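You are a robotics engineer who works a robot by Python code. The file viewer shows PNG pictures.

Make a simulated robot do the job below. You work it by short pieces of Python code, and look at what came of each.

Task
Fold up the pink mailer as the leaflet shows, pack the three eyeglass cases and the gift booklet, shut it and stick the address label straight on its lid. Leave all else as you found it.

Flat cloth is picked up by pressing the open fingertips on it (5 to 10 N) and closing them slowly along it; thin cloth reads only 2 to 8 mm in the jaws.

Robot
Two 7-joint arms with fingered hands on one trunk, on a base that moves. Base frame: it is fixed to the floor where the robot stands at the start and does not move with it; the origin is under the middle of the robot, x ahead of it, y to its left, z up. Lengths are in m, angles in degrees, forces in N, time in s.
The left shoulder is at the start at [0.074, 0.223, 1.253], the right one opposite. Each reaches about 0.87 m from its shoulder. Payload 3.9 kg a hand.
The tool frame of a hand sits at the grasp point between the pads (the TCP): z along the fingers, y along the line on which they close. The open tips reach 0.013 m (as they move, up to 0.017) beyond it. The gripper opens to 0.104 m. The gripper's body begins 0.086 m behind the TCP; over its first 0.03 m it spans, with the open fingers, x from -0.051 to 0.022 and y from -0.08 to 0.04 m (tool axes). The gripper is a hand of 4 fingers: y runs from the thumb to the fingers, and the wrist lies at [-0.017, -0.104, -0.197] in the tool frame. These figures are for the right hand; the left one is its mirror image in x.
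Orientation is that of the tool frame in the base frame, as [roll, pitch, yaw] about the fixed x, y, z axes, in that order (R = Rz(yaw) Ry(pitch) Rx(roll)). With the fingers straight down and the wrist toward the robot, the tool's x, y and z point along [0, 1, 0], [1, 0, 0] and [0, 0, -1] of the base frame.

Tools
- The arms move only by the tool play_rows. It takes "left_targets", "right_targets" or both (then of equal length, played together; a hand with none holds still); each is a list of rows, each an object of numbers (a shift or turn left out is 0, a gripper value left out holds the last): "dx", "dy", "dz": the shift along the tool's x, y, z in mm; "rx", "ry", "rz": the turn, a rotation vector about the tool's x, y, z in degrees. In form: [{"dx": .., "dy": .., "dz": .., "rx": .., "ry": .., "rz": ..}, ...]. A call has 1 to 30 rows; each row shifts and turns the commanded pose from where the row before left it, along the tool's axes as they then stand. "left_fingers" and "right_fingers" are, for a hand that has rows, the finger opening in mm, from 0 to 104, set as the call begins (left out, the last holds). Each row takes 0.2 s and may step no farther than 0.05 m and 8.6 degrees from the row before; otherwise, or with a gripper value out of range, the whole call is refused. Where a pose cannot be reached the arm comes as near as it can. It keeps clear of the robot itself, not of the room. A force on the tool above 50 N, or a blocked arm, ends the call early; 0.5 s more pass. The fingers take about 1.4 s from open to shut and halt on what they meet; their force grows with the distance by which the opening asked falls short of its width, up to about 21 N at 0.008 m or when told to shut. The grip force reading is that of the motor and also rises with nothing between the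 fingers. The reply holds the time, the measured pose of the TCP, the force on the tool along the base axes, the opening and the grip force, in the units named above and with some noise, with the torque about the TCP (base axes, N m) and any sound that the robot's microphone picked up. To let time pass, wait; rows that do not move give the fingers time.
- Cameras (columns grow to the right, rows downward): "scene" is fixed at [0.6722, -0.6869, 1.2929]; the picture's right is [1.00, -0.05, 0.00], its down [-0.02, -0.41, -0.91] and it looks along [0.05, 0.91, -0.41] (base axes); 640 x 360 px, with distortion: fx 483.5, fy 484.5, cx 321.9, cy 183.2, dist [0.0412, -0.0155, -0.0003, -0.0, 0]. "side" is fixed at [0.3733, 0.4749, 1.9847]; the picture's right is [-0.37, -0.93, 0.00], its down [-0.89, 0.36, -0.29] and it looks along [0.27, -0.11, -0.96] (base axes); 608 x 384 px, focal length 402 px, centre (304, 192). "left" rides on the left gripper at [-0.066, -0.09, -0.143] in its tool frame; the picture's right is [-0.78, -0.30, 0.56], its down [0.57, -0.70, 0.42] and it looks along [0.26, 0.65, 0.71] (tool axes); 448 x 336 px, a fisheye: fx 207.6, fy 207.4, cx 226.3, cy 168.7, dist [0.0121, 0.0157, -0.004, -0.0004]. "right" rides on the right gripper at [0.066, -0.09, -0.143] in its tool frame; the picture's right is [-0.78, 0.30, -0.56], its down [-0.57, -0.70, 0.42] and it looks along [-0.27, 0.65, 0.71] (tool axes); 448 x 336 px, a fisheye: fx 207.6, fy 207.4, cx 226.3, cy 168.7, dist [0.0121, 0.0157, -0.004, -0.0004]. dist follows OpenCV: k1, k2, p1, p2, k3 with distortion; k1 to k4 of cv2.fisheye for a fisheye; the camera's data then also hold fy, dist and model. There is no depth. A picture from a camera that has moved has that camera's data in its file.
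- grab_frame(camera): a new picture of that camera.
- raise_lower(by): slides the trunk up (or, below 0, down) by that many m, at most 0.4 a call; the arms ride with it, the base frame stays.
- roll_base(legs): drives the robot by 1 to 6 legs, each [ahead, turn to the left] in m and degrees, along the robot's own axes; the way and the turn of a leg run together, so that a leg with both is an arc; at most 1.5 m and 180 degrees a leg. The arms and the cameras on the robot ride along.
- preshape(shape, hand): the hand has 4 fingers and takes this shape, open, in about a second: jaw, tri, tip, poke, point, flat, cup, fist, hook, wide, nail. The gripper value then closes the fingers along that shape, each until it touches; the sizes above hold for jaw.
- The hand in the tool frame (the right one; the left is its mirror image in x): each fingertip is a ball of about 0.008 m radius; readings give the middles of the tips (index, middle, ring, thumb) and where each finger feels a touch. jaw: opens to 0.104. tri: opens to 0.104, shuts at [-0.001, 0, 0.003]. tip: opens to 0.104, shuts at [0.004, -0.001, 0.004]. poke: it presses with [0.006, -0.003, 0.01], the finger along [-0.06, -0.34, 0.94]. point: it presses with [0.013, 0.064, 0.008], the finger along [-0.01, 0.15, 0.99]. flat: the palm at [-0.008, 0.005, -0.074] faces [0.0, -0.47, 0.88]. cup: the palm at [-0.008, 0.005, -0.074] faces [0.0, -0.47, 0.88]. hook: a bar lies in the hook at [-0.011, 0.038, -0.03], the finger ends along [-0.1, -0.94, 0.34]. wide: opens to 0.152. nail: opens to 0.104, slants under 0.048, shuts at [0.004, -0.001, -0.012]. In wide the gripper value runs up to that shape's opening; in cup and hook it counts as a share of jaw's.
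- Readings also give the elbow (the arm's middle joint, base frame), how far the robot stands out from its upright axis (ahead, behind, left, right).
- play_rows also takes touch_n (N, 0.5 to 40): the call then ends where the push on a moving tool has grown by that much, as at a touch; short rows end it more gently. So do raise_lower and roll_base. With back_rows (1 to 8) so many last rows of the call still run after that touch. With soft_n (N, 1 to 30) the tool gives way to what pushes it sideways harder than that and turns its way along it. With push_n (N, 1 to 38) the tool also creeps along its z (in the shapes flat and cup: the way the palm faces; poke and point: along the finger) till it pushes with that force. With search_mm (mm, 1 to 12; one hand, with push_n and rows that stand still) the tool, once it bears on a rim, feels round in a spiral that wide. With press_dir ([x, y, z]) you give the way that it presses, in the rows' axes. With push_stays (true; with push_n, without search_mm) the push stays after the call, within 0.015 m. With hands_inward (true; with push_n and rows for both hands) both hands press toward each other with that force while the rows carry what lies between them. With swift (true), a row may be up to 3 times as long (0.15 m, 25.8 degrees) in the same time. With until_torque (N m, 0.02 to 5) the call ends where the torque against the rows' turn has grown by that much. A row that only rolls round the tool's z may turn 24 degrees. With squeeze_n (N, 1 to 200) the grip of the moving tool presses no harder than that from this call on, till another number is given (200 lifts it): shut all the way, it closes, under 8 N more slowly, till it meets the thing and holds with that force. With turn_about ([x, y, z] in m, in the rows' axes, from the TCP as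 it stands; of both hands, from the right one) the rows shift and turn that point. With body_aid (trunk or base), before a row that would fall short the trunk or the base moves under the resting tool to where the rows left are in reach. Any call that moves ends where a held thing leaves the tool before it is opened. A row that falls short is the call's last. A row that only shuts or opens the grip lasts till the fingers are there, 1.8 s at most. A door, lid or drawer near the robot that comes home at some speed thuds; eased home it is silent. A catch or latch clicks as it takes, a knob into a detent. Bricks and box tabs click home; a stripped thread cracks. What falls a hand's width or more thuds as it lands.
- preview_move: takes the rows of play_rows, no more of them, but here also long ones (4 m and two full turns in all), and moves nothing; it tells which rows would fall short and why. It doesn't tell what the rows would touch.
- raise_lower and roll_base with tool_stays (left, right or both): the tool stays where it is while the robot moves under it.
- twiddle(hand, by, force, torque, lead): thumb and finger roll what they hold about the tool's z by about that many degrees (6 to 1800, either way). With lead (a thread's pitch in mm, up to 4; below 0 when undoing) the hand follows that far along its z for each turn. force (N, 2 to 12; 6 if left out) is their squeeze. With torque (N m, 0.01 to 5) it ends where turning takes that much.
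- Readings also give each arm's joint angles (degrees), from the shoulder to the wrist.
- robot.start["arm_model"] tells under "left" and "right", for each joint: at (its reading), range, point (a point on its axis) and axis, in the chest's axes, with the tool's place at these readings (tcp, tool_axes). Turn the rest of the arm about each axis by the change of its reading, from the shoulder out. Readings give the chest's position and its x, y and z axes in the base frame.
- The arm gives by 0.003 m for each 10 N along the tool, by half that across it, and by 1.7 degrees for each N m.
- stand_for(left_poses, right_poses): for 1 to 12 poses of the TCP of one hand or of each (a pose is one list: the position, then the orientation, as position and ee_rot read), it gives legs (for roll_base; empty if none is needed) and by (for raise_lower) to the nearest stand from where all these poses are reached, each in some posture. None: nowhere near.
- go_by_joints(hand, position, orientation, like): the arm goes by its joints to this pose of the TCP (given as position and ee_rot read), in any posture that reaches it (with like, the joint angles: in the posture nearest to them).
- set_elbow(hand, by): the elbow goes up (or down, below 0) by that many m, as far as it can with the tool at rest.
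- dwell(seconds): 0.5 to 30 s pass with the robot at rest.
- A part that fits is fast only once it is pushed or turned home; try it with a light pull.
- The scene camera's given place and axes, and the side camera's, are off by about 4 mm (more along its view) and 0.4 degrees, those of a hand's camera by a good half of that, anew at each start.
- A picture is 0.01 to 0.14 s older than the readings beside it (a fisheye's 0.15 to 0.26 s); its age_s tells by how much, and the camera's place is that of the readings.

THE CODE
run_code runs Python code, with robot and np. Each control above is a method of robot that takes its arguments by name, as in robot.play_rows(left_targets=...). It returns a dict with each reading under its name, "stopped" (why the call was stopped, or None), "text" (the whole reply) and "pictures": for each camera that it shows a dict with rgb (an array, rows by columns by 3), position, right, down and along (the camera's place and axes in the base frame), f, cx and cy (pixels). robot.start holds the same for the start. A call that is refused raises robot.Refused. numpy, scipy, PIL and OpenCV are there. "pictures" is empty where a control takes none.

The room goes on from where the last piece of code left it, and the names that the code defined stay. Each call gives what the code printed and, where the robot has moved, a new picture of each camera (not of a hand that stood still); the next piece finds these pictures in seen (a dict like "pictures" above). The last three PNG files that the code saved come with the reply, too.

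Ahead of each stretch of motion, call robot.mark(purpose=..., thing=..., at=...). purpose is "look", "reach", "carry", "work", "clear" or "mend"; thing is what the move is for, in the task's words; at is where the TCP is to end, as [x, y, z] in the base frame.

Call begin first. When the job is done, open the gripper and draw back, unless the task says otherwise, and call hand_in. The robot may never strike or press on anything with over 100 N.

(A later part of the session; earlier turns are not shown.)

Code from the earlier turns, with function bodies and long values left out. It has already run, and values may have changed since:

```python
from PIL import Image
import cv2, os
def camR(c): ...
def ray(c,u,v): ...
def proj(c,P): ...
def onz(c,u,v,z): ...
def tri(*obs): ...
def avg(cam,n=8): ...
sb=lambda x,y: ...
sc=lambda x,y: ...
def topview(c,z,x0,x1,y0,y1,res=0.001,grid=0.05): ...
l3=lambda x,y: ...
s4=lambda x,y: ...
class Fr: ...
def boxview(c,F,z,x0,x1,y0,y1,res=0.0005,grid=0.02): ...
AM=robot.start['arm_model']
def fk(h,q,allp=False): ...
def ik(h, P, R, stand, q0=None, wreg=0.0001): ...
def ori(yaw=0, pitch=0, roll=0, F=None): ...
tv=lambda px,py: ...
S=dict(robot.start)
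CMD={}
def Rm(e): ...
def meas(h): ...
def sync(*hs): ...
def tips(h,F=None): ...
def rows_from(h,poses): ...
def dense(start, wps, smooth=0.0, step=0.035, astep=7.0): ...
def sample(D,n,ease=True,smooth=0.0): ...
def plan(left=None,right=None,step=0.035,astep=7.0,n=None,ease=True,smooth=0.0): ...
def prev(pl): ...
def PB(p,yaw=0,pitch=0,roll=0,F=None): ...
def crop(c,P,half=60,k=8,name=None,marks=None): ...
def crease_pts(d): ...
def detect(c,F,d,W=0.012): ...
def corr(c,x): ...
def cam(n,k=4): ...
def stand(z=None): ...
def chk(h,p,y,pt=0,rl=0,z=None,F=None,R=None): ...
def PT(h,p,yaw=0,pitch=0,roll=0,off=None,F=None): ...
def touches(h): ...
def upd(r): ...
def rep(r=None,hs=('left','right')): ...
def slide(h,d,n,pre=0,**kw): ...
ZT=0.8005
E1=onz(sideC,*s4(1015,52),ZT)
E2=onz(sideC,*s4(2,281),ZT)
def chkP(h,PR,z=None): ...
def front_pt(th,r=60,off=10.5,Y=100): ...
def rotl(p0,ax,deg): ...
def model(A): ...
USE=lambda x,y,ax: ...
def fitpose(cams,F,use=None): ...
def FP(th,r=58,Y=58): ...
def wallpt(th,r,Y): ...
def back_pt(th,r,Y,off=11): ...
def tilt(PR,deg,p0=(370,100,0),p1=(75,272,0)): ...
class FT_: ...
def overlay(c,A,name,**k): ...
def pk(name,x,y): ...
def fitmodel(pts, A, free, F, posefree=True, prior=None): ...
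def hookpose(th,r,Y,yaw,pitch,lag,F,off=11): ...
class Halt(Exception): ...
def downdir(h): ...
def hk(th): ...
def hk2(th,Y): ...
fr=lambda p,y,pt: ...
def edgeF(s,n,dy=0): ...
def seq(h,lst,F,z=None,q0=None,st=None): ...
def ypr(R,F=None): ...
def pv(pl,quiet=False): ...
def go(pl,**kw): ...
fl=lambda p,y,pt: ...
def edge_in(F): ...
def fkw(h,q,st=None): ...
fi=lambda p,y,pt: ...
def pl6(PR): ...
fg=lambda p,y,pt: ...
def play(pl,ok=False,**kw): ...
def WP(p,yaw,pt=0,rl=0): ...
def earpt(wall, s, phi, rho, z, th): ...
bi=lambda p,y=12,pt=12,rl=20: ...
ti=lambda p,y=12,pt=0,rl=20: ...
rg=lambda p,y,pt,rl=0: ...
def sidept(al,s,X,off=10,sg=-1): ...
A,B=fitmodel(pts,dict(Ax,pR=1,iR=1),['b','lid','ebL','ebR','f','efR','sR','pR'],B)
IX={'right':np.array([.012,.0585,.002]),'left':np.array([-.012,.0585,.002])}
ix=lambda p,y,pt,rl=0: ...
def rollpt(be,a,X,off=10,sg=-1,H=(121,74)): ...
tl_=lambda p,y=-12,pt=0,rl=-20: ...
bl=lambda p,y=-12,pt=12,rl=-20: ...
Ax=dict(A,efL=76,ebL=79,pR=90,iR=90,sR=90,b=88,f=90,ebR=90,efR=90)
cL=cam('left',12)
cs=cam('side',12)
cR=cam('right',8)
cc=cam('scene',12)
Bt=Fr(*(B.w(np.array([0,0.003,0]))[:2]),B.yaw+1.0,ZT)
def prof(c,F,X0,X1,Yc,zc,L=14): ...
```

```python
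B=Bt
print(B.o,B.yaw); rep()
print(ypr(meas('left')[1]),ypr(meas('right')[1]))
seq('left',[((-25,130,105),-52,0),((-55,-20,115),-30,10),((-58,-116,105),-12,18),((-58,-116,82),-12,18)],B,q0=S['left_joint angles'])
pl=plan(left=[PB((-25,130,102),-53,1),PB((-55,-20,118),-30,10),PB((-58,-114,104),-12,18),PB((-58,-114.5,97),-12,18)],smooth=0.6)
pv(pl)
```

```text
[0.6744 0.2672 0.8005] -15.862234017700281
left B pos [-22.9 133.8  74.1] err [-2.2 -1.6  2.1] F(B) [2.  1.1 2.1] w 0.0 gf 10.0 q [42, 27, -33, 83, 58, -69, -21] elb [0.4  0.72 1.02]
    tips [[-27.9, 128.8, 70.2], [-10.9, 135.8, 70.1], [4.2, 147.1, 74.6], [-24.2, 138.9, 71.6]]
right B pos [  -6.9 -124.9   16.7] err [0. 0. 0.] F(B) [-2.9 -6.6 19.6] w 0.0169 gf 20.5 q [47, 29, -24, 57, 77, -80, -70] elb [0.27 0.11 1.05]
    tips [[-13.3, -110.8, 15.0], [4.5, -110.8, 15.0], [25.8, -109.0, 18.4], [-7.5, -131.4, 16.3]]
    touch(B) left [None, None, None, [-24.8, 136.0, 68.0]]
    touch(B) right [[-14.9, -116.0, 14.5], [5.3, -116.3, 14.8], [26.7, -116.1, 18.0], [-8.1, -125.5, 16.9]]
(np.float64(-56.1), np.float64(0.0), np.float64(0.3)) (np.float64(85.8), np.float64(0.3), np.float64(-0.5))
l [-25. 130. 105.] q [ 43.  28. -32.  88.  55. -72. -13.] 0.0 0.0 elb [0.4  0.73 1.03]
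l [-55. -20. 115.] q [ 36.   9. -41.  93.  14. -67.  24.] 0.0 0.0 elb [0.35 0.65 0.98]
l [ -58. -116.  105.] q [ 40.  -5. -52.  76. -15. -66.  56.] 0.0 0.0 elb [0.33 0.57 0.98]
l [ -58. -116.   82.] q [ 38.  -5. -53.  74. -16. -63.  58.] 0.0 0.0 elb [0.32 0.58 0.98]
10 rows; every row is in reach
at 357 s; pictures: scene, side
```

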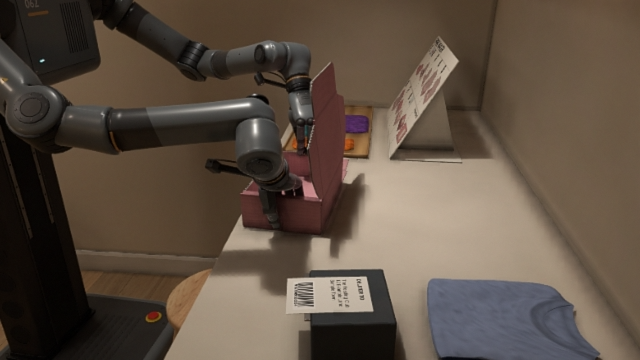

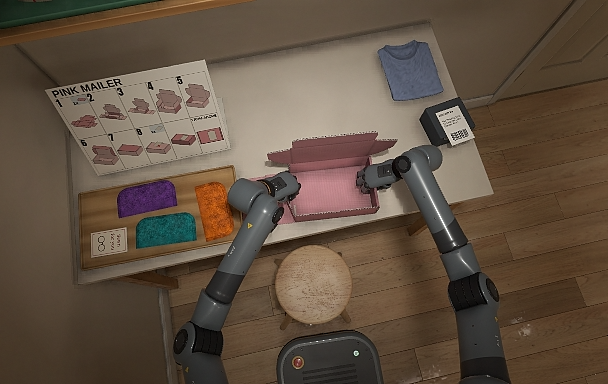

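```python
robot.mark(purpose='reach',thing='right side wall spine of the mailer',at=list(PB((-58,-114.5,97))[0]))
r=go(pl,lf=0,squeeze_n=200)
cL=cam('left',4); cc=cam('scene',4)
overlay(cL,Ax,'l.png',only=['sR','iR'])
crop(cc,B.w(np.array([-0.03,-0.11,0.07])),half=60,k=9,name='c.png');
```

```text
t 359.8 stopped: None
  | right_touch: [[0.0088, 0.0084, 0.0022], [-0.0122, 0.0092, 0.0024], [-0.032, 0.0108, -0.0015], [0.0001, -0.0016, 0.0003]]
  | left joints allow a turn about the tool's z of: [120.0, -10.0]
left B pos [ -60.8 -115.9   97.6] err [-2.8 -1.4  0.6] F(B) [-0.7  0.3  0.4] w 0.0 gf 21.0 q [47, 3, -62, 78, -6, -67, 67] elb [0.37 0.6  1.  ]
    tips [[-58.4, -123.9, 94.9], [-52.6, -106.4, 95.3], [-50.9, -87.5, 99.2], [-60.5, -113.7, 95.4]]
at 361 s; pictures: scene, left, side, l.png, c.png
```

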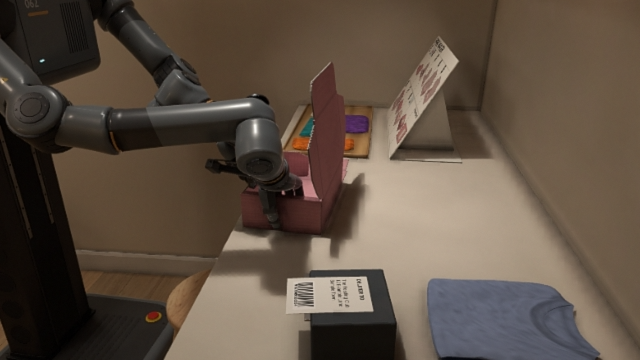

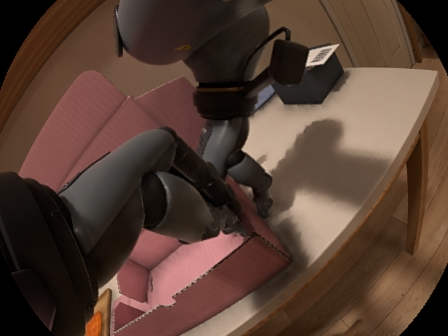

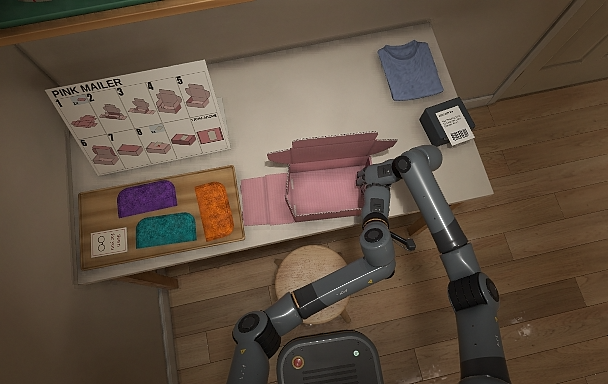

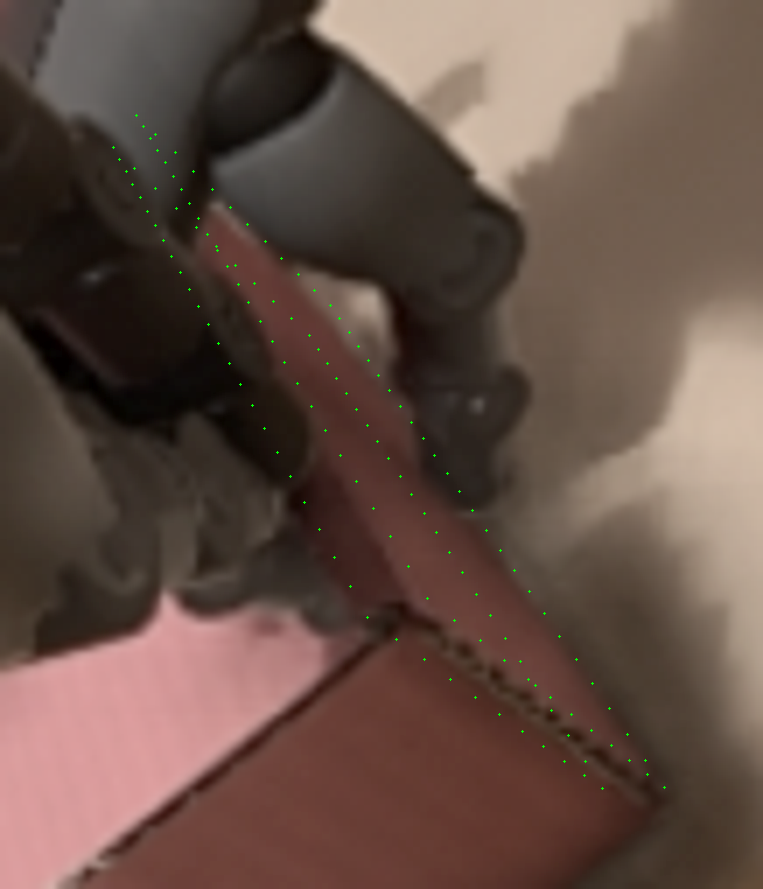

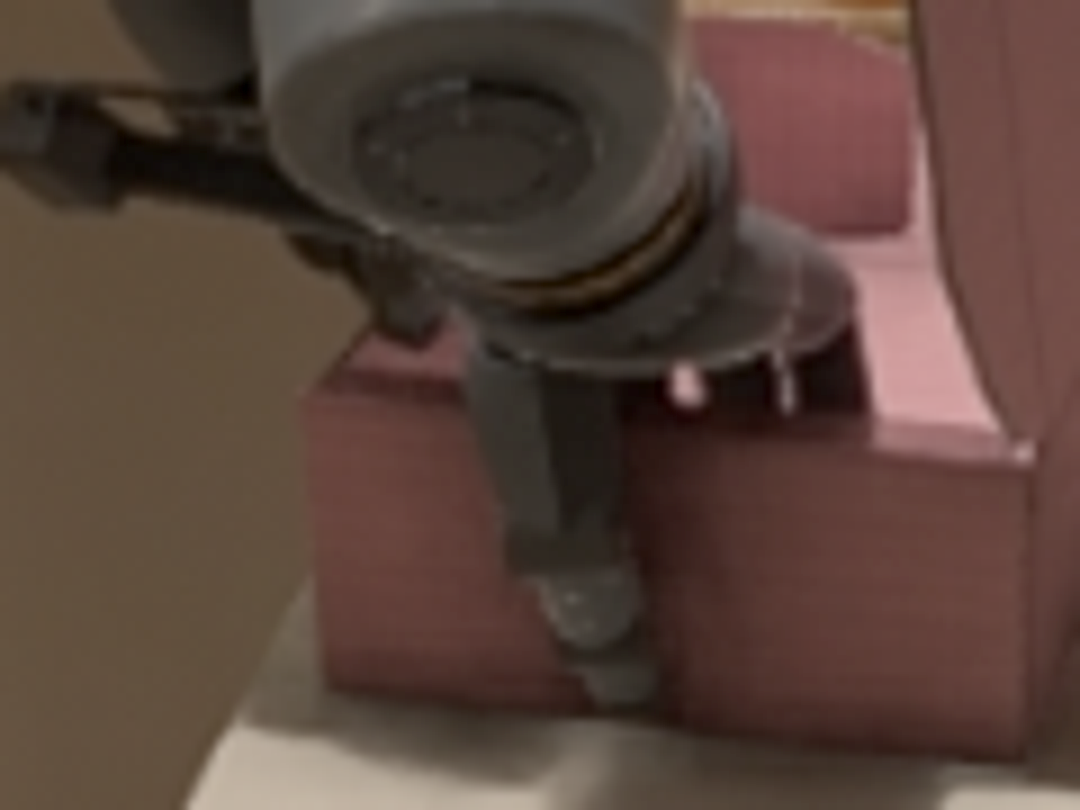

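```python
sync('left')
robot.mark(purpose='work',thing='press the right inner panel tabs into their slots',at=list(PB((-58,-118,78))[0]))
R_=CMD['left'][1]
ps=[(B.w(np.array(p)/1000),R_) for p in [(-59,-117.5,93),(-58,-118,89)]+[(-58,-118,z) for z in (86,84,82,80,78,76,74)]]
r=play({'left':ps},touch_n=14); rep(None,('right',))
cc=cam('scene',6)
ss,o,n=prof(cc,B,45,62,-119,73.5); print(' '.join(f'{s:.0f}:{v:.0f}' for s,v in zip(ss[::2],o[::2,1])))
crop(cc,B.w(np.array([-0.0,-0.11,0.07])),half=60,k=9,name='c.png');
```

```text
t 363.6 stopped: stopped in row 7 (left hand): the force on the tool changed by as much as was asked; the commanded pose now lies on the row's line, as far along as the tool got
  | right_touch: [[0.0063, 0.0078, 0.0031], [-0.0121, 0.0101, 0.0021], [-0.0326, 0.0118, -0.0013], [-0.0008, -0.0003, 0.0006]]
  | left joints allow a turn about the tool's z of: [120.0, -10.0]
  | stopped in row 7 (left hand): the force on the tool changed by as much as was asked; the commanded pose now lies on the row's line, as far along as the tool got
left B pos [ -55.8 -117.9   89.3] err [0. 0. 0.] F(B) [-0.2  0.6  3.6] w 0.0 gf 20.8 q [47, 2, -62, 76, -7, -66, 68] elb [0.37 0.59 1.  ]
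    tips [[-52.3, -126.8, 87.0], [-46.4, -108.9, 86.1], [-45.9, -89.5, 90.9], [-54.9, -116.3, 88.2]]
right B pos [  -3.5 -125.8   18.6] err [ 3.4 -0.9  1.9] F(B) [-0.5 -0.5  4.4] w 0.0163 gf 20.5 q [47, 29, -24, 57, 77, -80, -71] elb [0.27 0.1  1.05]
    tips [[-10.3, -111.9, 15.7], [9.8, -110.9, 17.3], [29.2, -109.9, 20.4], [-4.2, -132.3, 18.2]]
    touch(B) right [[-9.1, -117.6, 15.4], [9.4, -116.6, 16.7], [29.9, -116.5, 20.4], [-2.7, -126.2, 18.0]]
-14:42 -13:43 -12:43 -11:43 -10:42 -9:42 -8:42 -7:43 -6:43 -5:43 -4:41 -3:39 -2:38 -1:40 0:48 1:59 2:68 3:71 4:71 5:70 6:74 7:87 8:103 9:112 10:115 11:115 12:115 13:116 14:117
at 365 s; pictures: scene, left, side, c.png
```

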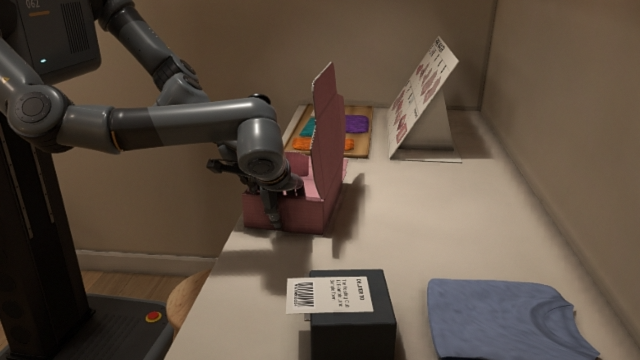

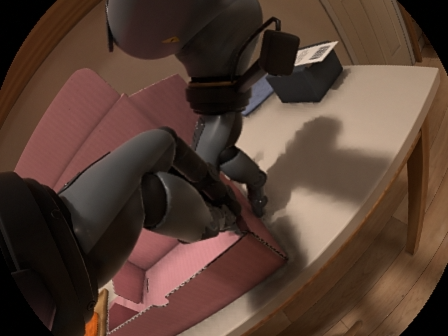

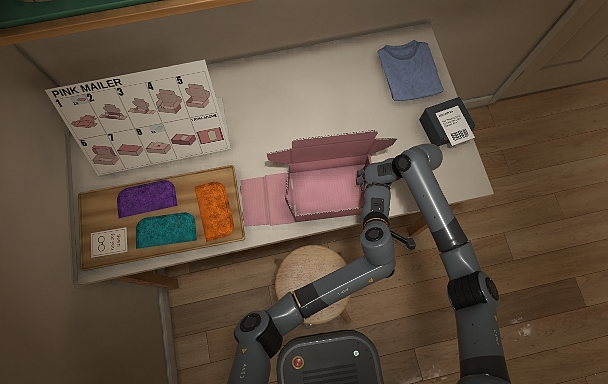

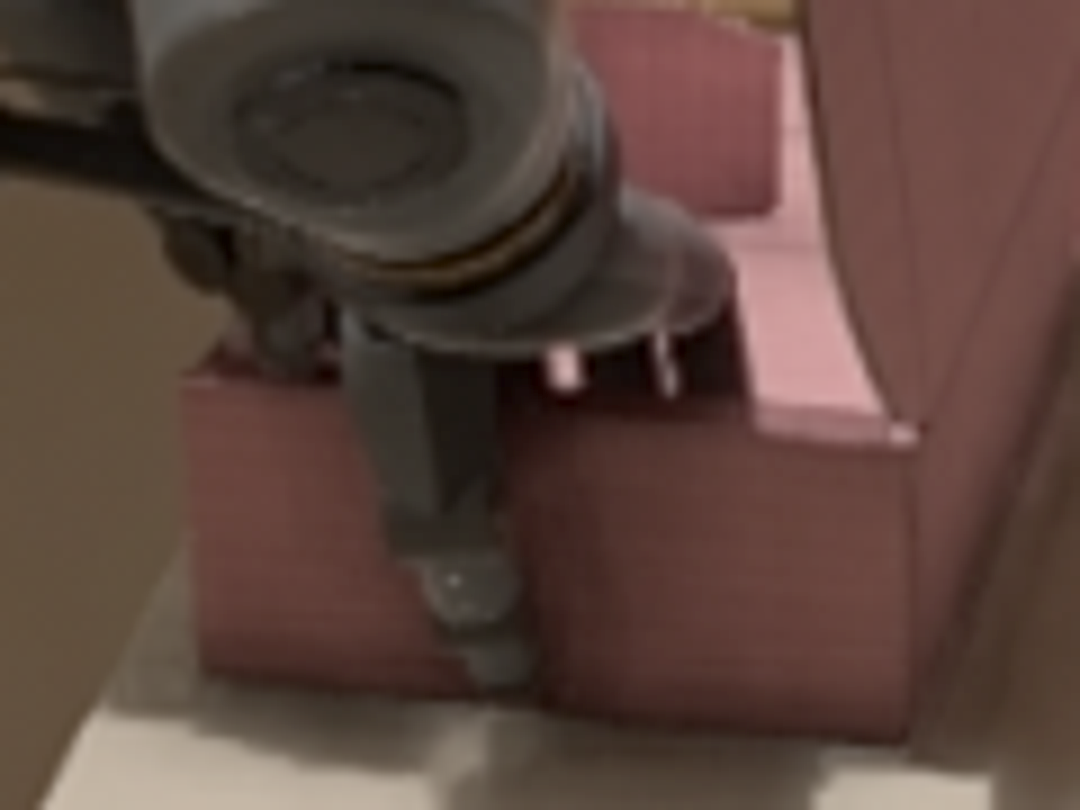

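```python
sync()
def down(h): return [float(x) for x in CMD[h][1].T@np.array([0,0,-1.])]
r=play({'left':[CMD['left']]*7},push_n=28,press_dir=down('left')); rep(None,('right',))
cc=cam('scene',6)
ss,o,n=prof(cc,B,48,64,-119,73.5); print(' '.join(f'{s:.0f}:{v:.0f}' for s,v in zip(ss[::2],o[::2,1])))
crop(cc,B.w(np.array([-0.0,-0.11,0.07])),half=60,k=9,name='c.png');
cL=cam('left',3); crop(cL,B.w(np.array([-0.05,-0.118,0.075])),half=50,k=10,name='l.png');
```

```text
t 368.8 stopped: None
  | left_mean force: [-3.4, 3.47, 21.66]
  | left_touch: [-, -, -, [0.0006, 0.0016, 0.007]]
  | right_mean force: [4.51, -1.96, 1.07]
  | right_touch: [[0.0071, 0.0085, 0.0029], [-0.012, 0.0094, 0.0033], [-0.0321, 0.0122, 0.0006], [0.0001, 0.0, -0.0001]]
  | left joints allow a turn about the tool's z of: [110.0, -20.0]
left B pos [ -58.  -120.5   85.1] err [0. 0. 0.] F(B) [-3.4  2.7 27.8] w 0.0 gf 21.1 q [46, 2, -63, 76, -9, -64, 69] elb [0.36 0.59 1.  ]
    tips [[-54.4, -129.4, 83.0], [-47.2, -111.5, 82.8], [-48.0, -92.1, 86.6], [-55.8, -118.0, 86.0]]
    touch(B) left [None, None, None, [-54.2, -120.8, 79.0]]
right B pos [  -3.3 -126.2   17.6] err [ 0.2 -0.4 -1. ] F(B) [ 6.4 -0.6  0.4] w 0.0145 gf 21.1 q [47, 29, -24, 56, 77, -80, -71] elb [0.27 0.11 1.05]
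    tips [[-10.1, -112.2, 14.7], [9.2, -111.5, 15.4], [28.9, -110.5, 17.0], [-4.0, -132.6, 17.2]]
    touch(B) right [[-9.7, -117.2, 14.6], [9.4, -117.7, 14.5], [29.7, -116.5, 17.4], [-3.4, -126.2, 17.7]]
-14:44 -13:45 -12:44 -11:43 -10:43 -9:43 -8:44 -7:44 -6:43 -5:40 -4:38 -3:38 -2:45 -1:59 0:74 1:82 2:83 3:82 4:87 5:105 6:127 7:137 8:138 9:137 10:137 11:137 12:138 13:138 14:137
at 369 s; pictures: scene, left, side, c.png, l.png
```

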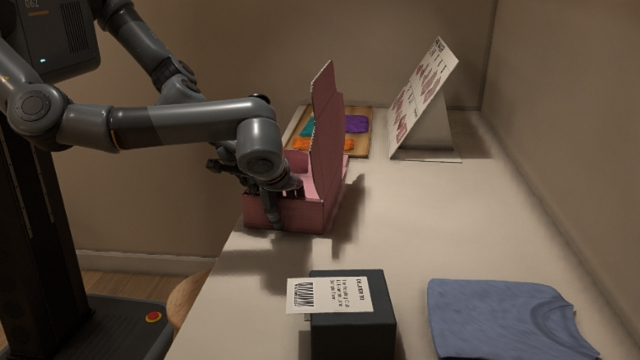

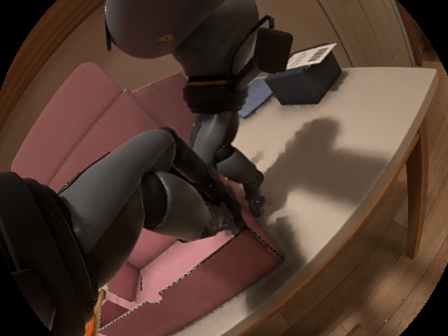

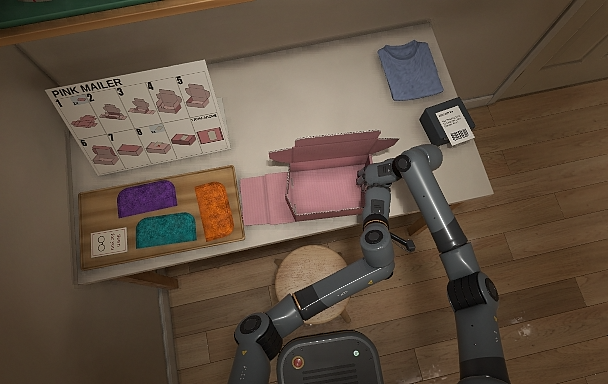

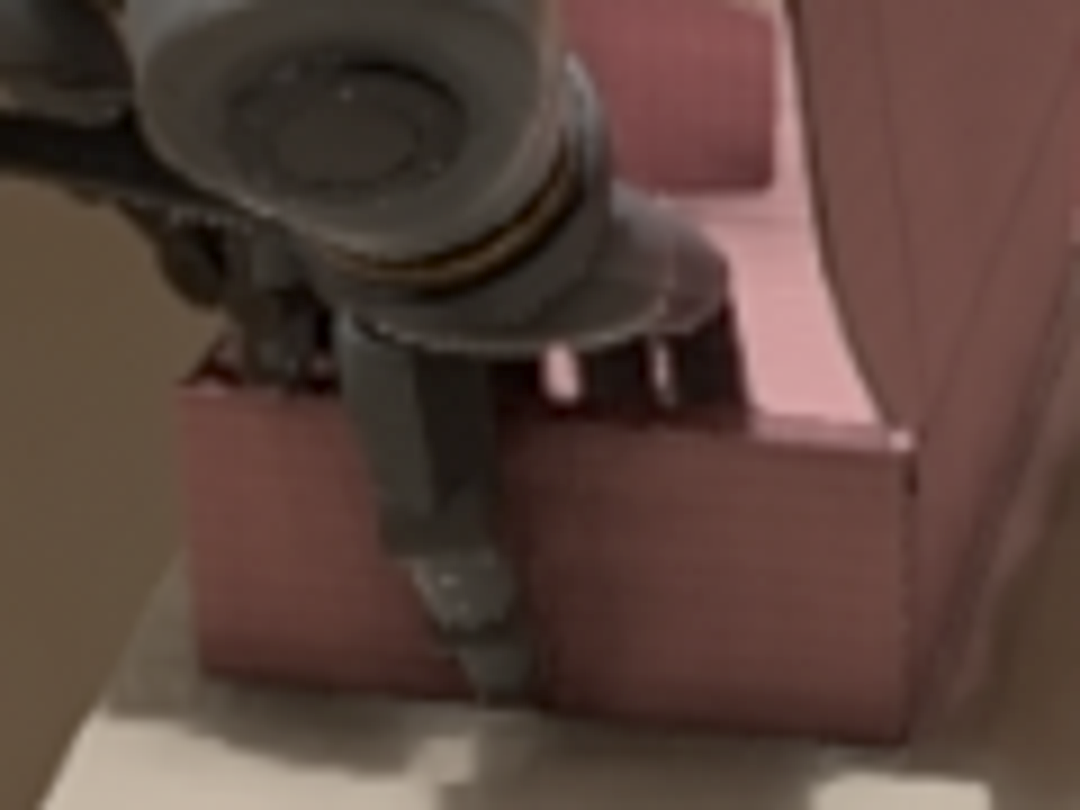

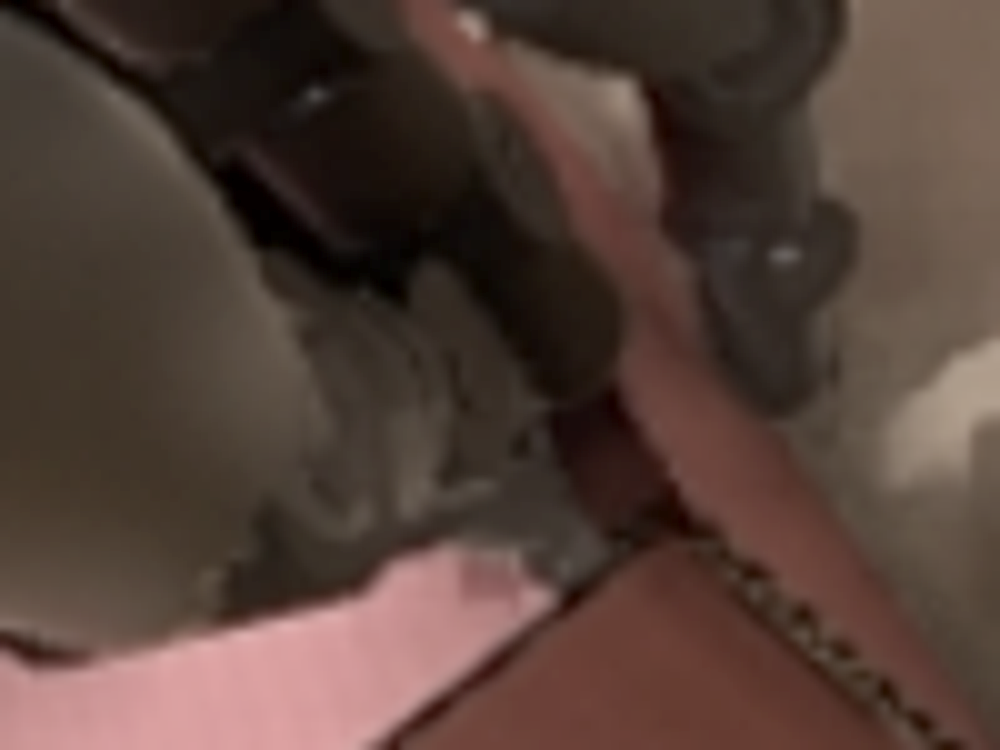

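```python
def spine(c=None):
    c=c or cam('scene',6)
    ss,o,n=prof(c,B,48,64,-119,73.5); print(' '.join(f'{s:.0f}:{v:.0f}' for s,v in zip(ss[::2],o[::2,1]))); return c
r=play({'right':[CMD['right']]*6},rf=0,squeeze_n=3); rep(None,('left',))
cc=spine(); crop(cc,B.w(np.array([-0.0,-0.06,0.05])),half=80,k=7,name='c.png');
```

```text
t 371.4 stopped: None
  | left_mean force: [-1.71, 2.64, 25.67]
  | left_touch: [[-0.0029, 0.0049, 0.0094], -, -, -]
  | right_mean force: [1.79, -0.75, 1.2]
  | right_touch: [[0.0116, 0.0118, 0.0096], [-0.0106, 0.0091, 0.0054], -, [0.0015, -0.0021, 0.0024]]
  | right joints allow a turn about the tool's z of: [40.0, -10.0]
  | heard: click, click
right B pos [  -5.5 -124.9   15.4] err [-2.   0.9 -3.2] F(B) [-1.7 -0.6  3.7] w 0.0104 gf 3.4 q [48, 28, -24, 55, 77, -80, -71] elb [0.27 0.11 1.05]
    tips [[-12.8, -110.4, 11.3], [7.0, -109.9, 11.5], [26.7, -109.2, 14.6], [-7.3, -133.7, 13.6]]
    touch(B) right [[-16.1, -112.3, 5.7], [5.8, -116.7, 10.1], None, [-7.1, -126.9, 13.0]]
left B pos [ -57.9 -120.    85. ] err [ 0.2  0.6 -0.1] F(B) [-0.9  1.5 25.4] w 0.0 gf 20.8 q [46, 2, -63, 75, -9, -64, 69] elb [0.36 0.59 1.  ]
    tips [[-54.2, -128.8, 82.9], [-47.1, -111.0, 82.7], [-47.9, -91.5, 86.5], [-55.7, -117.5, 85.9]]
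    touch(B) left [[-50.9, -124.5, 77.8], None, None, None]
-14:45 -13:46 -12:45 -11:45 -10:44 -9:44 -8:45 -7:45 -6:44 -5:43 -4:40 -3:40 -2:44 -1:57 0:74 1:85 2:87 3:87 4:98 5:123 6:141 7:143 8:140 9:139 10:139 11:139 12:138 13:137 14:136
at 371 s; pictures: scene, right, side, c.png
```

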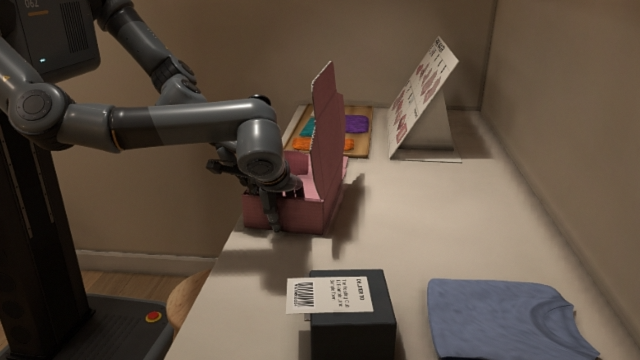

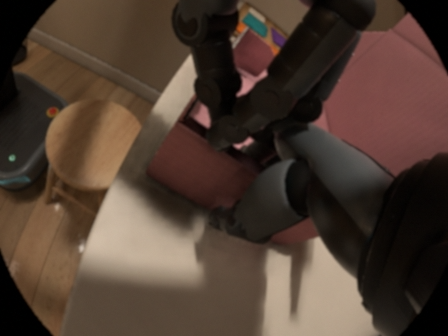

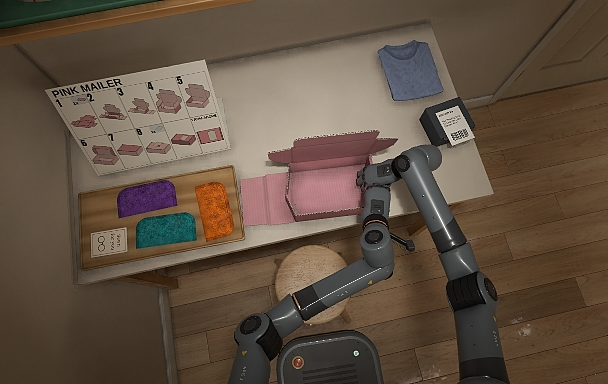

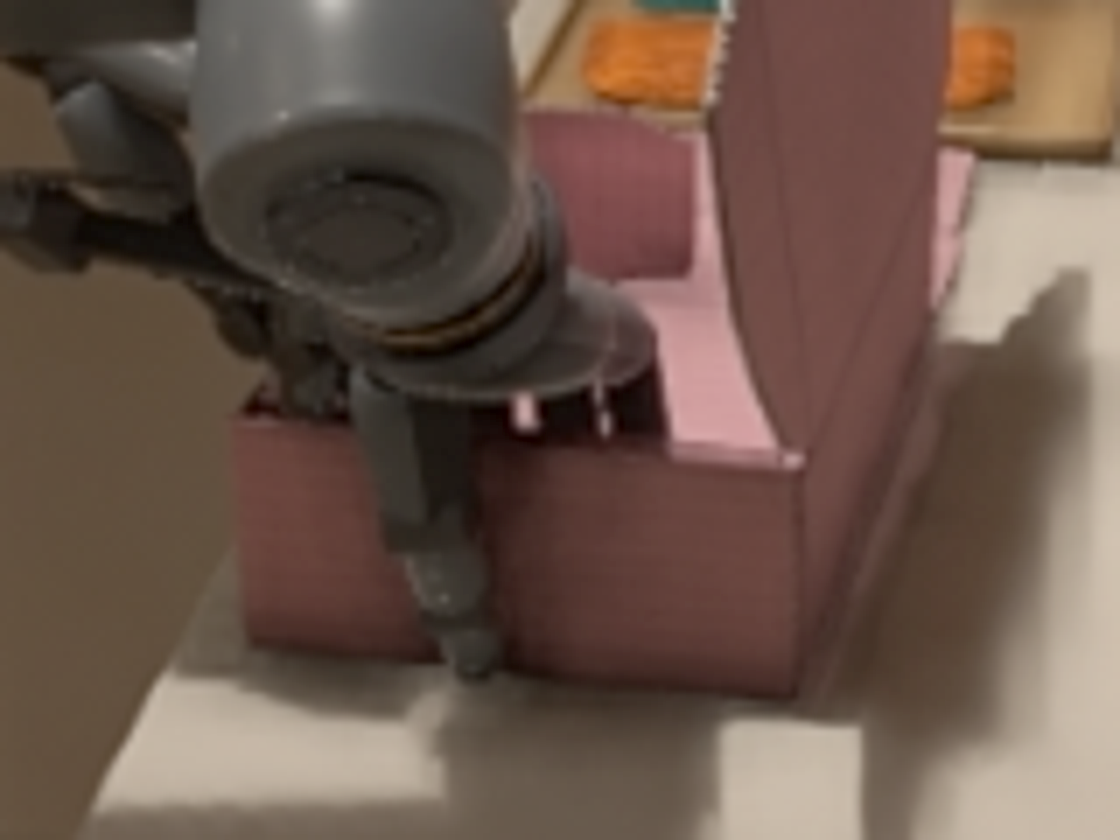

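```python
import linecache
ks=sorted([k for k in linecache.cache if k.startswith('code')],key=lambda k:int(k[4:]))
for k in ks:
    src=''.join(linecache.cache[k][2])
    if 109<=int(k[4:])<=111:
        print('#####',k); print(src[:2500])
cs=cam('side',12); cc=cam('scene',8)
im=topview(cs,0.825,0.55,0.98,0.45,1.08,res=0.0005); Image.fromarray((255*(im/255.)**0.8).astype(np.uint8)).save('t.png')
crop(cc,np.array([0.77,0.72,0.82]),half=60,k=10,name='c.png');
```

```text
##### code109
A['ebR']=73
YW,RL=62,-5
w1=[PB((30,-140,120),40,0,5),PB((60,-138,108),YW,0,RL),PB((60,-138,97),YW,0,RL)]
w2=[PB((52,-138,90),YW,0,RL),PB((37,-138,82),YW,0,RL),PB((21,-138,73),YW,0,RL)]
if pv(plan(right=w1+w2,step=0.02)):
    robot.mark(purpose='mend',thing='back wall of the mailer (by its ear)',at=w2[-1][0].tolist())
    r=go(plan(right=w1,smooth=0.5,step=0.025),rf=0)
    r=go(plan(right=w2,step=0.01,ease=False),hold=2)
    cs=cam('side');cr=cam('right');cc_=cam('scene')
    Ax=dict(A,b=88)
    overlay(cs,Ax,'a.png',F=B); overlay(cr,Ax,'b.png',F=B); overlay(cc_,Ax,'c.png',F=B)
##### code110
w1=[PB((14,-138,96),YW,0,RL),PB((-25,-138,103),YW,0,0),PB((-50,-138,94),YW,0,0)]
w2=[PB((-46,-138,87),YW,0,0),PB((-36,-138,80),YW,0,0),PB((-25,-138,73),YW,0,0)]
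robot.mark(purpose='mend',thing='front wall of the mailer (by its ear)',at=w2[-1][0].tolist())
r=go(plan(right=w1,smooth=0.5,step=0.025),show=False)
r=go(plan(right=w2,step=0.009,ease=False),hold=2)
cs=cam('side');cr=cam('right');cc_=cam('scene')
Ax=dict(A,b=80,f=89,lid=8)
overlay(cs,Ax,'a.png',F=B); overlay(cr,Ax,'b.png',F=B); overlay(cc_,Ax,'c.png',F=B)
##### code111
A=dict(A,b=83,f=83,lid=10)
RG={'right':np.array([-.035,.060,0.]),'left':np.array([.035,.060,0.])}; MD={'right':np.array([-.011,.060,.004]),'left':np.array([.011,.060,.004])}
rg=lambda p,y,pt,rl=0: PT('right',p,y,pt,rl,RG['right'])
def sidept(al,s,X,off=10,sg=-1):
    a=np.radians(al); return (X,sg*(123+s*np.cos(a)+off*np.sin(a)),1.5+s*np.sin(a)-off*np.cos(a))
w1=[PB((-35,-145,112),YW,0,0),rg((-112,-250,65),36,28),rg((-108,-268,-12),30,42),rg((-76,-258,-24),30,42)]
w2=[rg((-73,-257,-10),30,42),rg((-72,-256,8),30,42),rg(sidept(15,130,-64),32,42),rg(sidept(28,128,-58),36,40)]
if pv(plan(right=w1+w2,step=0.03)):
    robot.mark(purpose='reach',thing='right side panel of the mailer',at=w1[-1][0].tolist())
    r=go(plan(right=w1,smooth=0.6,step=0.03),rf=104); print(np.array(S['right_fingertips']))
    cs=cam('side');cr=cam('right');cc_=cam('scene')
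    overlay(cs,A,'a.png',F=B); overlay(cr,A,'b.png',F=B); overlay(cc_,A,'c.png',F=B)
at 371 s; pictures: t.png, c.png
```

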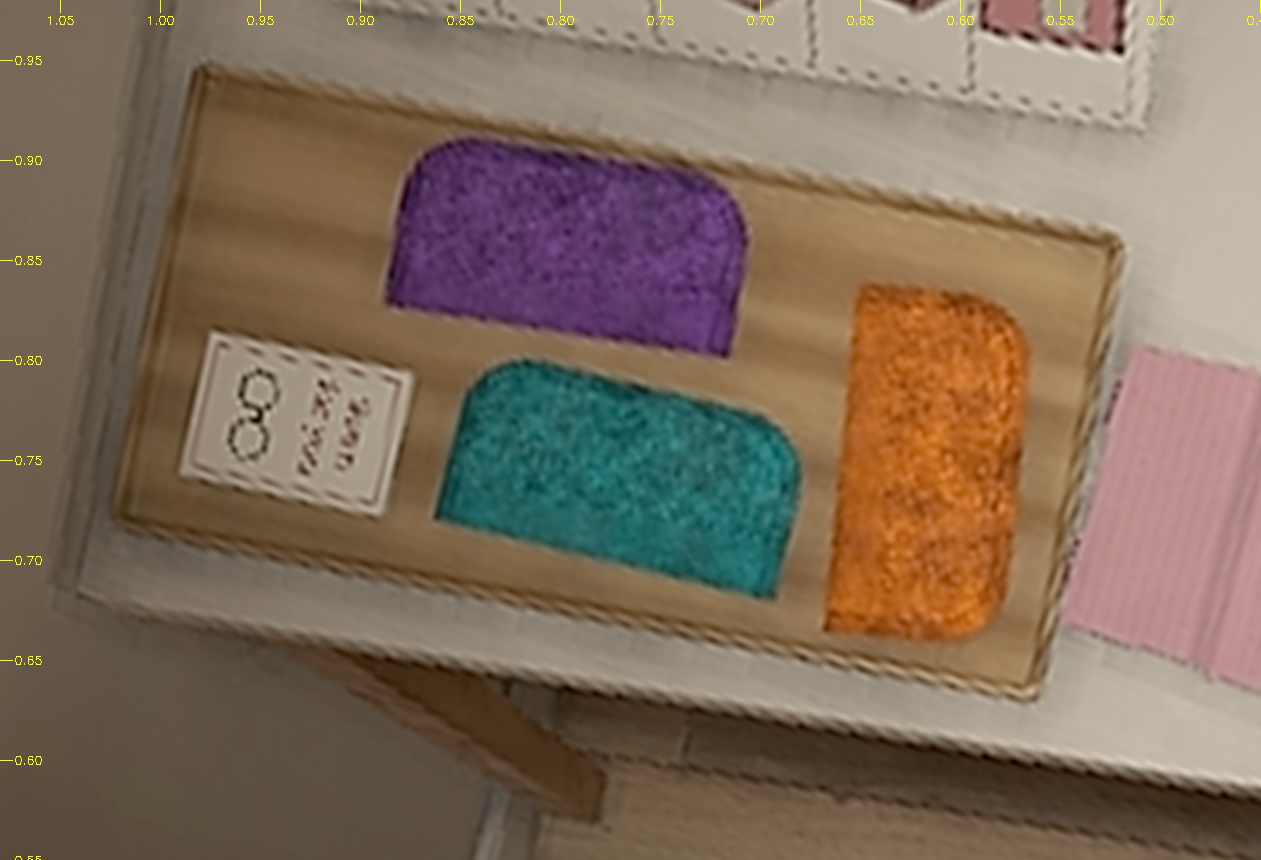

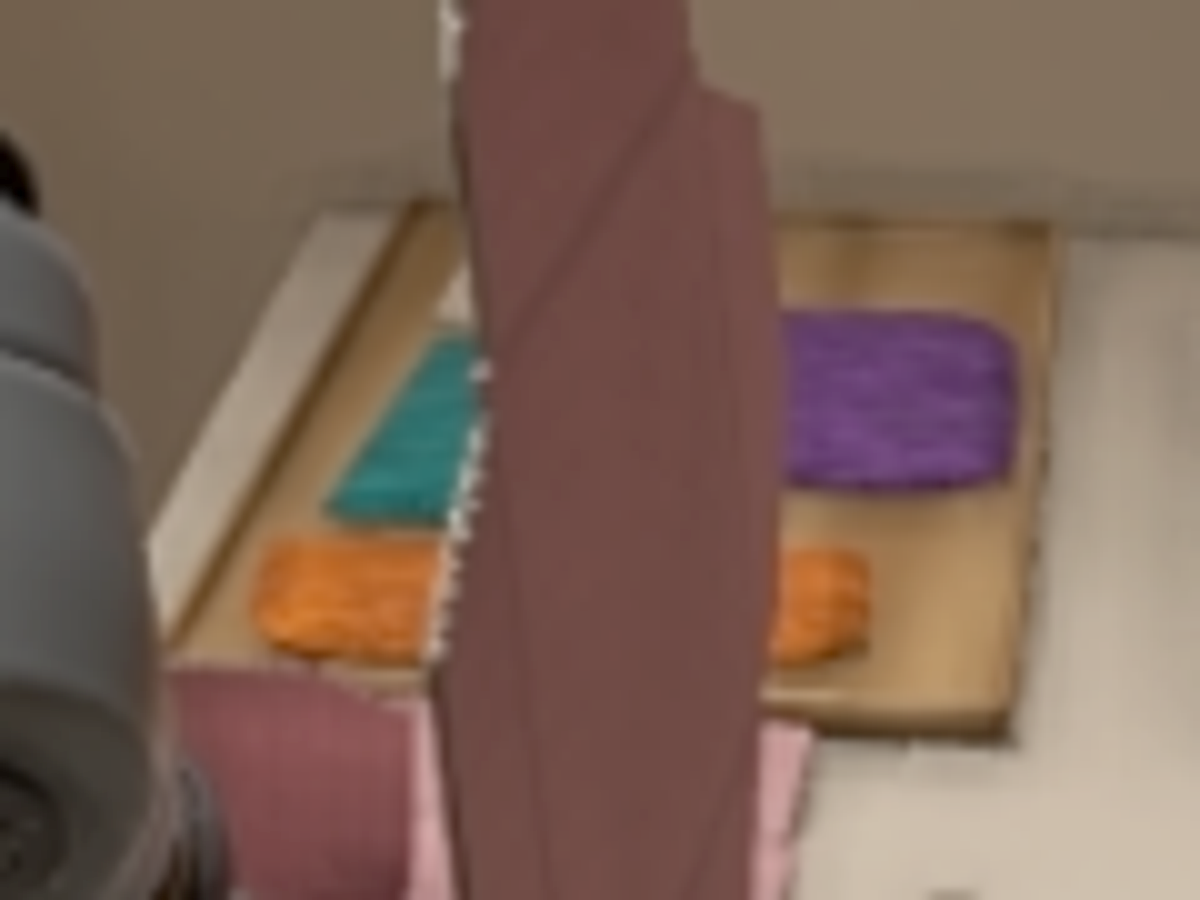

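```python
print(AM['right']['range'])
F1=Fr(0.596,0.247,-3.0,ZT)
xe=edge_in(F1); print([round(xe(y)) for y in (-123,0,123,200,277,330,380)])
T1=np.array([0.632,0.561]);T2=np.array([0.866,0.519])
for u in np.linspace(0,1,6):
    p0=B.w(np.array([-5.5,-125,0])/1000);p1=F1.w(np.array([-5.5,-125,0])/1000); yw=B.yaw+(F1.yaw-B.yaw)*u
    pp=p0+(p1-p0)*u; Ft=Fr(0,0,yw,ZT); o=pp-Ft.R@np.array([-5.5,-125,0])/1000; Ft=Fr(o[0],o[1],yw,ZT)
    d=(T2-T1)/np.linalg.norm(T2-T1); nrm=np.array([d[1],-d[0]])
    print(round(u,1),[(round(float((Ft.w(np.array(c)/1000)[:2]-T1)@d*1000)),round(float((Ft.w(np.array(c)/1000)[:2]-T1)@nrm*1000))) for c in [(-73,276,0),(73,276,0)]])
seq('right',[((-5.5,-125,17),86,0),((-5.5,-125,17),86,10),((-5,-85,14),84,0)],F1,q0=S['right_joint angles'])
il=lambda p,y,pt,rl=0,F=None: PT('left',p,y,pt,rl,IX['left'],F=F)
sp=lambda al,s,X: sidept(al,s,X,sg=1); rp=lambda be,a,X: rollpt(be,a,X,sg=1)
seq('left',[il((-120,290,20),-50,35,F=F1),il((-62,255,-22),-62,38,F=F1),il(sp(35,130,-56),-63,36,F=F1),il(sp(65,130,-32),-69,26,F=F1),il(sp(91,130,-16),-75,15,F=F1),il(rp(60,55,-16),-79,13,F=F1),PB((-6,103,69),-84,0,F=F1),PB((-6,119,22),-86,0,F=F1)],F1,q0=[42,27,-33,83,58,-69,-21])
```

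```text
[[-66.0, 170.0], [-23.0, 147.0], [-147.0, 147.0], [2.0, 144.0], [-164.0, 164.0], [-115.0, 115.0], [-172.0, 172.0]]
[-51, -39, -26, -18, -10, -5, 0]
0.0 [(48, 0), (194, 14)]
0.2 [(21, 8), (167, 16)]
0.4 [(-6, 18), (140, 19)]
0.6 [(-33, 28), (113, 23)]
0.8 [(-60, 39), (85, 27)]
1.0 [(-87, 51), (58, 32)]
r [  -6. -125.   17.] q [ 43.  34. -23.  62.  81. -90. -81.] 0.0 0.0 elb [0.24 0.09 1.04]
r [  -6. -125.   17.] q [ 45.  32. -19.  53.  88. -92. -89.] 0.0 0.0 elb [0.25 0.09 1.05]
r [ -5. -85.  14.] q [ 40.  32. -24.  69.  79. -87. -74.] 0.0 0.0 elb [0.24 0.09 1.03]
l [-142.  335.  -12.] q [-28.  65. -28. 127.  54.   7. -18.] 0.0 0.0 elb [0.14 0.95 1.07]
l [-74. 302. -56.] q [ 10.  67. -63. 101.  35.  25.   9.] 0.0 0.0 elb [0.27 0.92 1.06]
l [-67. 284.  35.] q [  9.  76. -54. 118.  38.  14.  13.] 0.0 0.0 elb [0.27 0.95 1.11]
l [-40. 241.  91.] q [ 49.  82. -83. 121.  37.   6.  30.] 0.0 0.0 elb [0.34 0.92 1.18]
l [-19. 189. 118.] q [ 61.  72. -75. 118.  89. -23. -11.] 0.0 0.0 elb [0.39 0.87 1.19]
l [-15. 137.  99.] q [ 63.  61. -77. 111.  87. -26. -11.] 0.0 0.0 elb [0.42 0.83 1.17]
l [ -6. 103.  69.] q [ 71.  47. -81.  97.  89. -39. -13.] 0.0 0.0 elb [0.45 0.76 1.16]
l [ -6. 119.  22.] q [ 66.  46. -82.  94.  90. -37. -21.] 0.0 0.0 elb [0.45 0.76 1.14]
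at 371 s; pictures: none, as the robot has not moved
```

```python
sync()
def Ffor(hd,xedge=0.,ycorner=0.525):
    # frame with heading hd whose point (xedge,277) lies on the table edge at world y=ycorner
    p=E1[:2]+(E2[:2]-E1[:2])*(ycorner-E1[1])/(E2[1]-E1[1]); Ft=Fr(0,0,hd,ZT)
    o=p-(Ft.R@np.array([xedge,277,0])/1000)[:2]; return Fr(o[0],o[1],hd,ZT)
for hd in (-3,2,6,10,15):
    Ft=Ffor(hd); print(hd,Ft.o.round(3),[round(edge_in(Ft)(y)) for y in (-123,0,123,277)])
    pv(plan(right=[PB((-5.5,-125,17),85.8,0,F=Ft)],step=0.02,astep=4))
```

```text
-3 [0.586 0.248 0.8  ] [-41, -28, -16, 0]
5 rows; every row is in reach
2 [0.61  0.248 0.8  ] [-77, -53, -30, 0]
6 rows; every row is in reach
6 [0.629 0.25  0.8  ] [-106, -73, -41, 0]
7 rows; right hand would fall short: row 5, 6 (row 5: the arm is stretched; short by 0.004 m and 3.0 degrees; the last pose is in reach with the trunk moved by -0.1 m; with body_aid the robot looks for a place from which the rows are in reach)
10 [0.648 0.252 0.8  ] [-137, -95, -53, 0]
8 rows; right hand would fall short: row 4, 5, 6, 7 (row 4: the arm is stretched; short by 0.005 m and 3.0 degrees; no clear posture reaches the last pose from here; it does with the base 0.1 m ahead and 0.0 to the left; it does with the tool turned by [-19.0, -23.0, 0.0] degrees about the base axes; with body_aid the robot looks for a place from which the rows are in reach)
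15 [0.672 0.257 0.8  ] [-177, -122, -68, 0]
9 rows; right hand would fall short: row 3, 4, 5, 6, 7, 8, 9 (row 3: the arm is stretched; short by 0.004 m and 2.0 degrees; no clear posture reaches the last pose from here; it does with the base 0.2 m ahead and 0.0 to the left; with body_aid the robot looks for a place from which the rows are in reach)
at 371 s; pictures: scene, side
```

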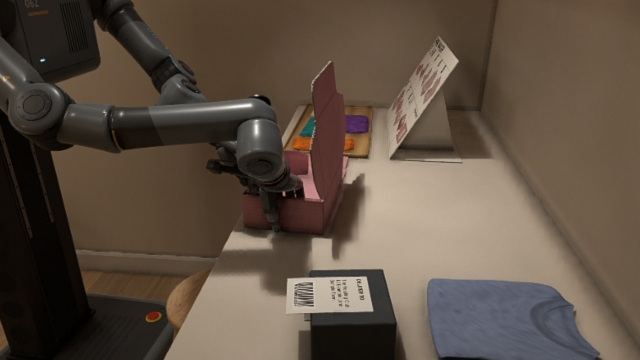

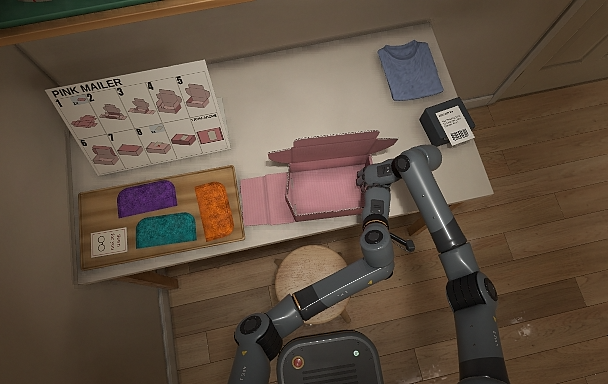

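```python
F1=Ffor(2)
P0,R0_=meas('left'); CMD['left']=(P0+R0_[:,2]*0.007,R0_)
robot.mark(purpose='clear',thing='right wall of the mailer',at=(P0+[0,0,0.04]).tolist())
r=go(plan(left=[(P0+[0,0,0.04],R0_)],right=[PB((-5.5,-125,17),85.8,0)],n=3,ease=False),rf=0,squeeze_n=200,show=False)
wl=[PB((-120,40,150),-22,22,F=F1),PB((-175,240,110),-40,30,F=F1),il((-125,280,25),-52,36,F=F1)]
pl=plan(left=wl,right=[PB((-5.5,-125,17),85.8,0,F=F1)],smooth=0.7,step=0.034)
robot.mark(purpose='carry',thing='mailer, left panel out over the table edge',at=pl['right'][-1][0].tolist())
r=go(pl,lf=104)
cs=cam('side',4); cc=cam('scene',4); cL=cam('left',3)
Ax=dict(Ax,f=87,efL=70,ebL=76)
overlay(cs,Ax,'s.png',F=F1); overlay(cL,Ax,'l.png',F=F1,only=['floor','sL','iL','f','efL','ebL']); overlay(cc,Ax,'c.png',F=F1,only=['floor','sL','iL','f','sR','b'])
```

```text
t 376.9 stopped: None
  | right_touch: [[0.0107, 0.0126, 0.0065], [-0.0106, 0.0091, 0.0052], [-0.0305, 0.0073, -0.0011], [0.0004, 0.0003, 0.0012]]
  | left joints allow a turn about the tool's z of: [250.0, -90.0]
  | right joints allow a turn about the tool's z of: [220.0, 0.0]
left B pos [-299.7  232.6   -9. ] err [-4.6  3.2 -1.2] F(B) [-0.3 -0.2  0.4] w 0.1034 gf 0.0 q [-38, 39, -17, 114, -50, 17, 66] elb [0.04 0.88 1.01]
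    tips [[-265.3, 196.1, 21.4], [-251.0, 213.7, 22.0], [-239.2, 234.1, 25.1], [-340.2, 259.3, -44.3]]
right B pos [ -19.9 -155.5   14.8] err [ 3.8  1.  -2.2] F(B) [1.1 1.2 4.8] w 0.0079 gf 20.9 q [53, 28, -26, 43, 81, -91, -92] elb [0.29 0.11 1.07]
    tips [[-31.1, -143.0, 10.5], [-13.3, -137.9, 10.3], [6.8, -134.6, 15.0], [-18.2, -160.4, 14.3]]
    touch(B) right [[-33.2, -145.7, 8.4], [-11.7, -144.2, 9.7], [8.1, -141.4, 16.0], [-20.3, -155.3, 13.6]]
at 377 s; pictures: scene, right, left, side, s.png, l.png, c.png
```

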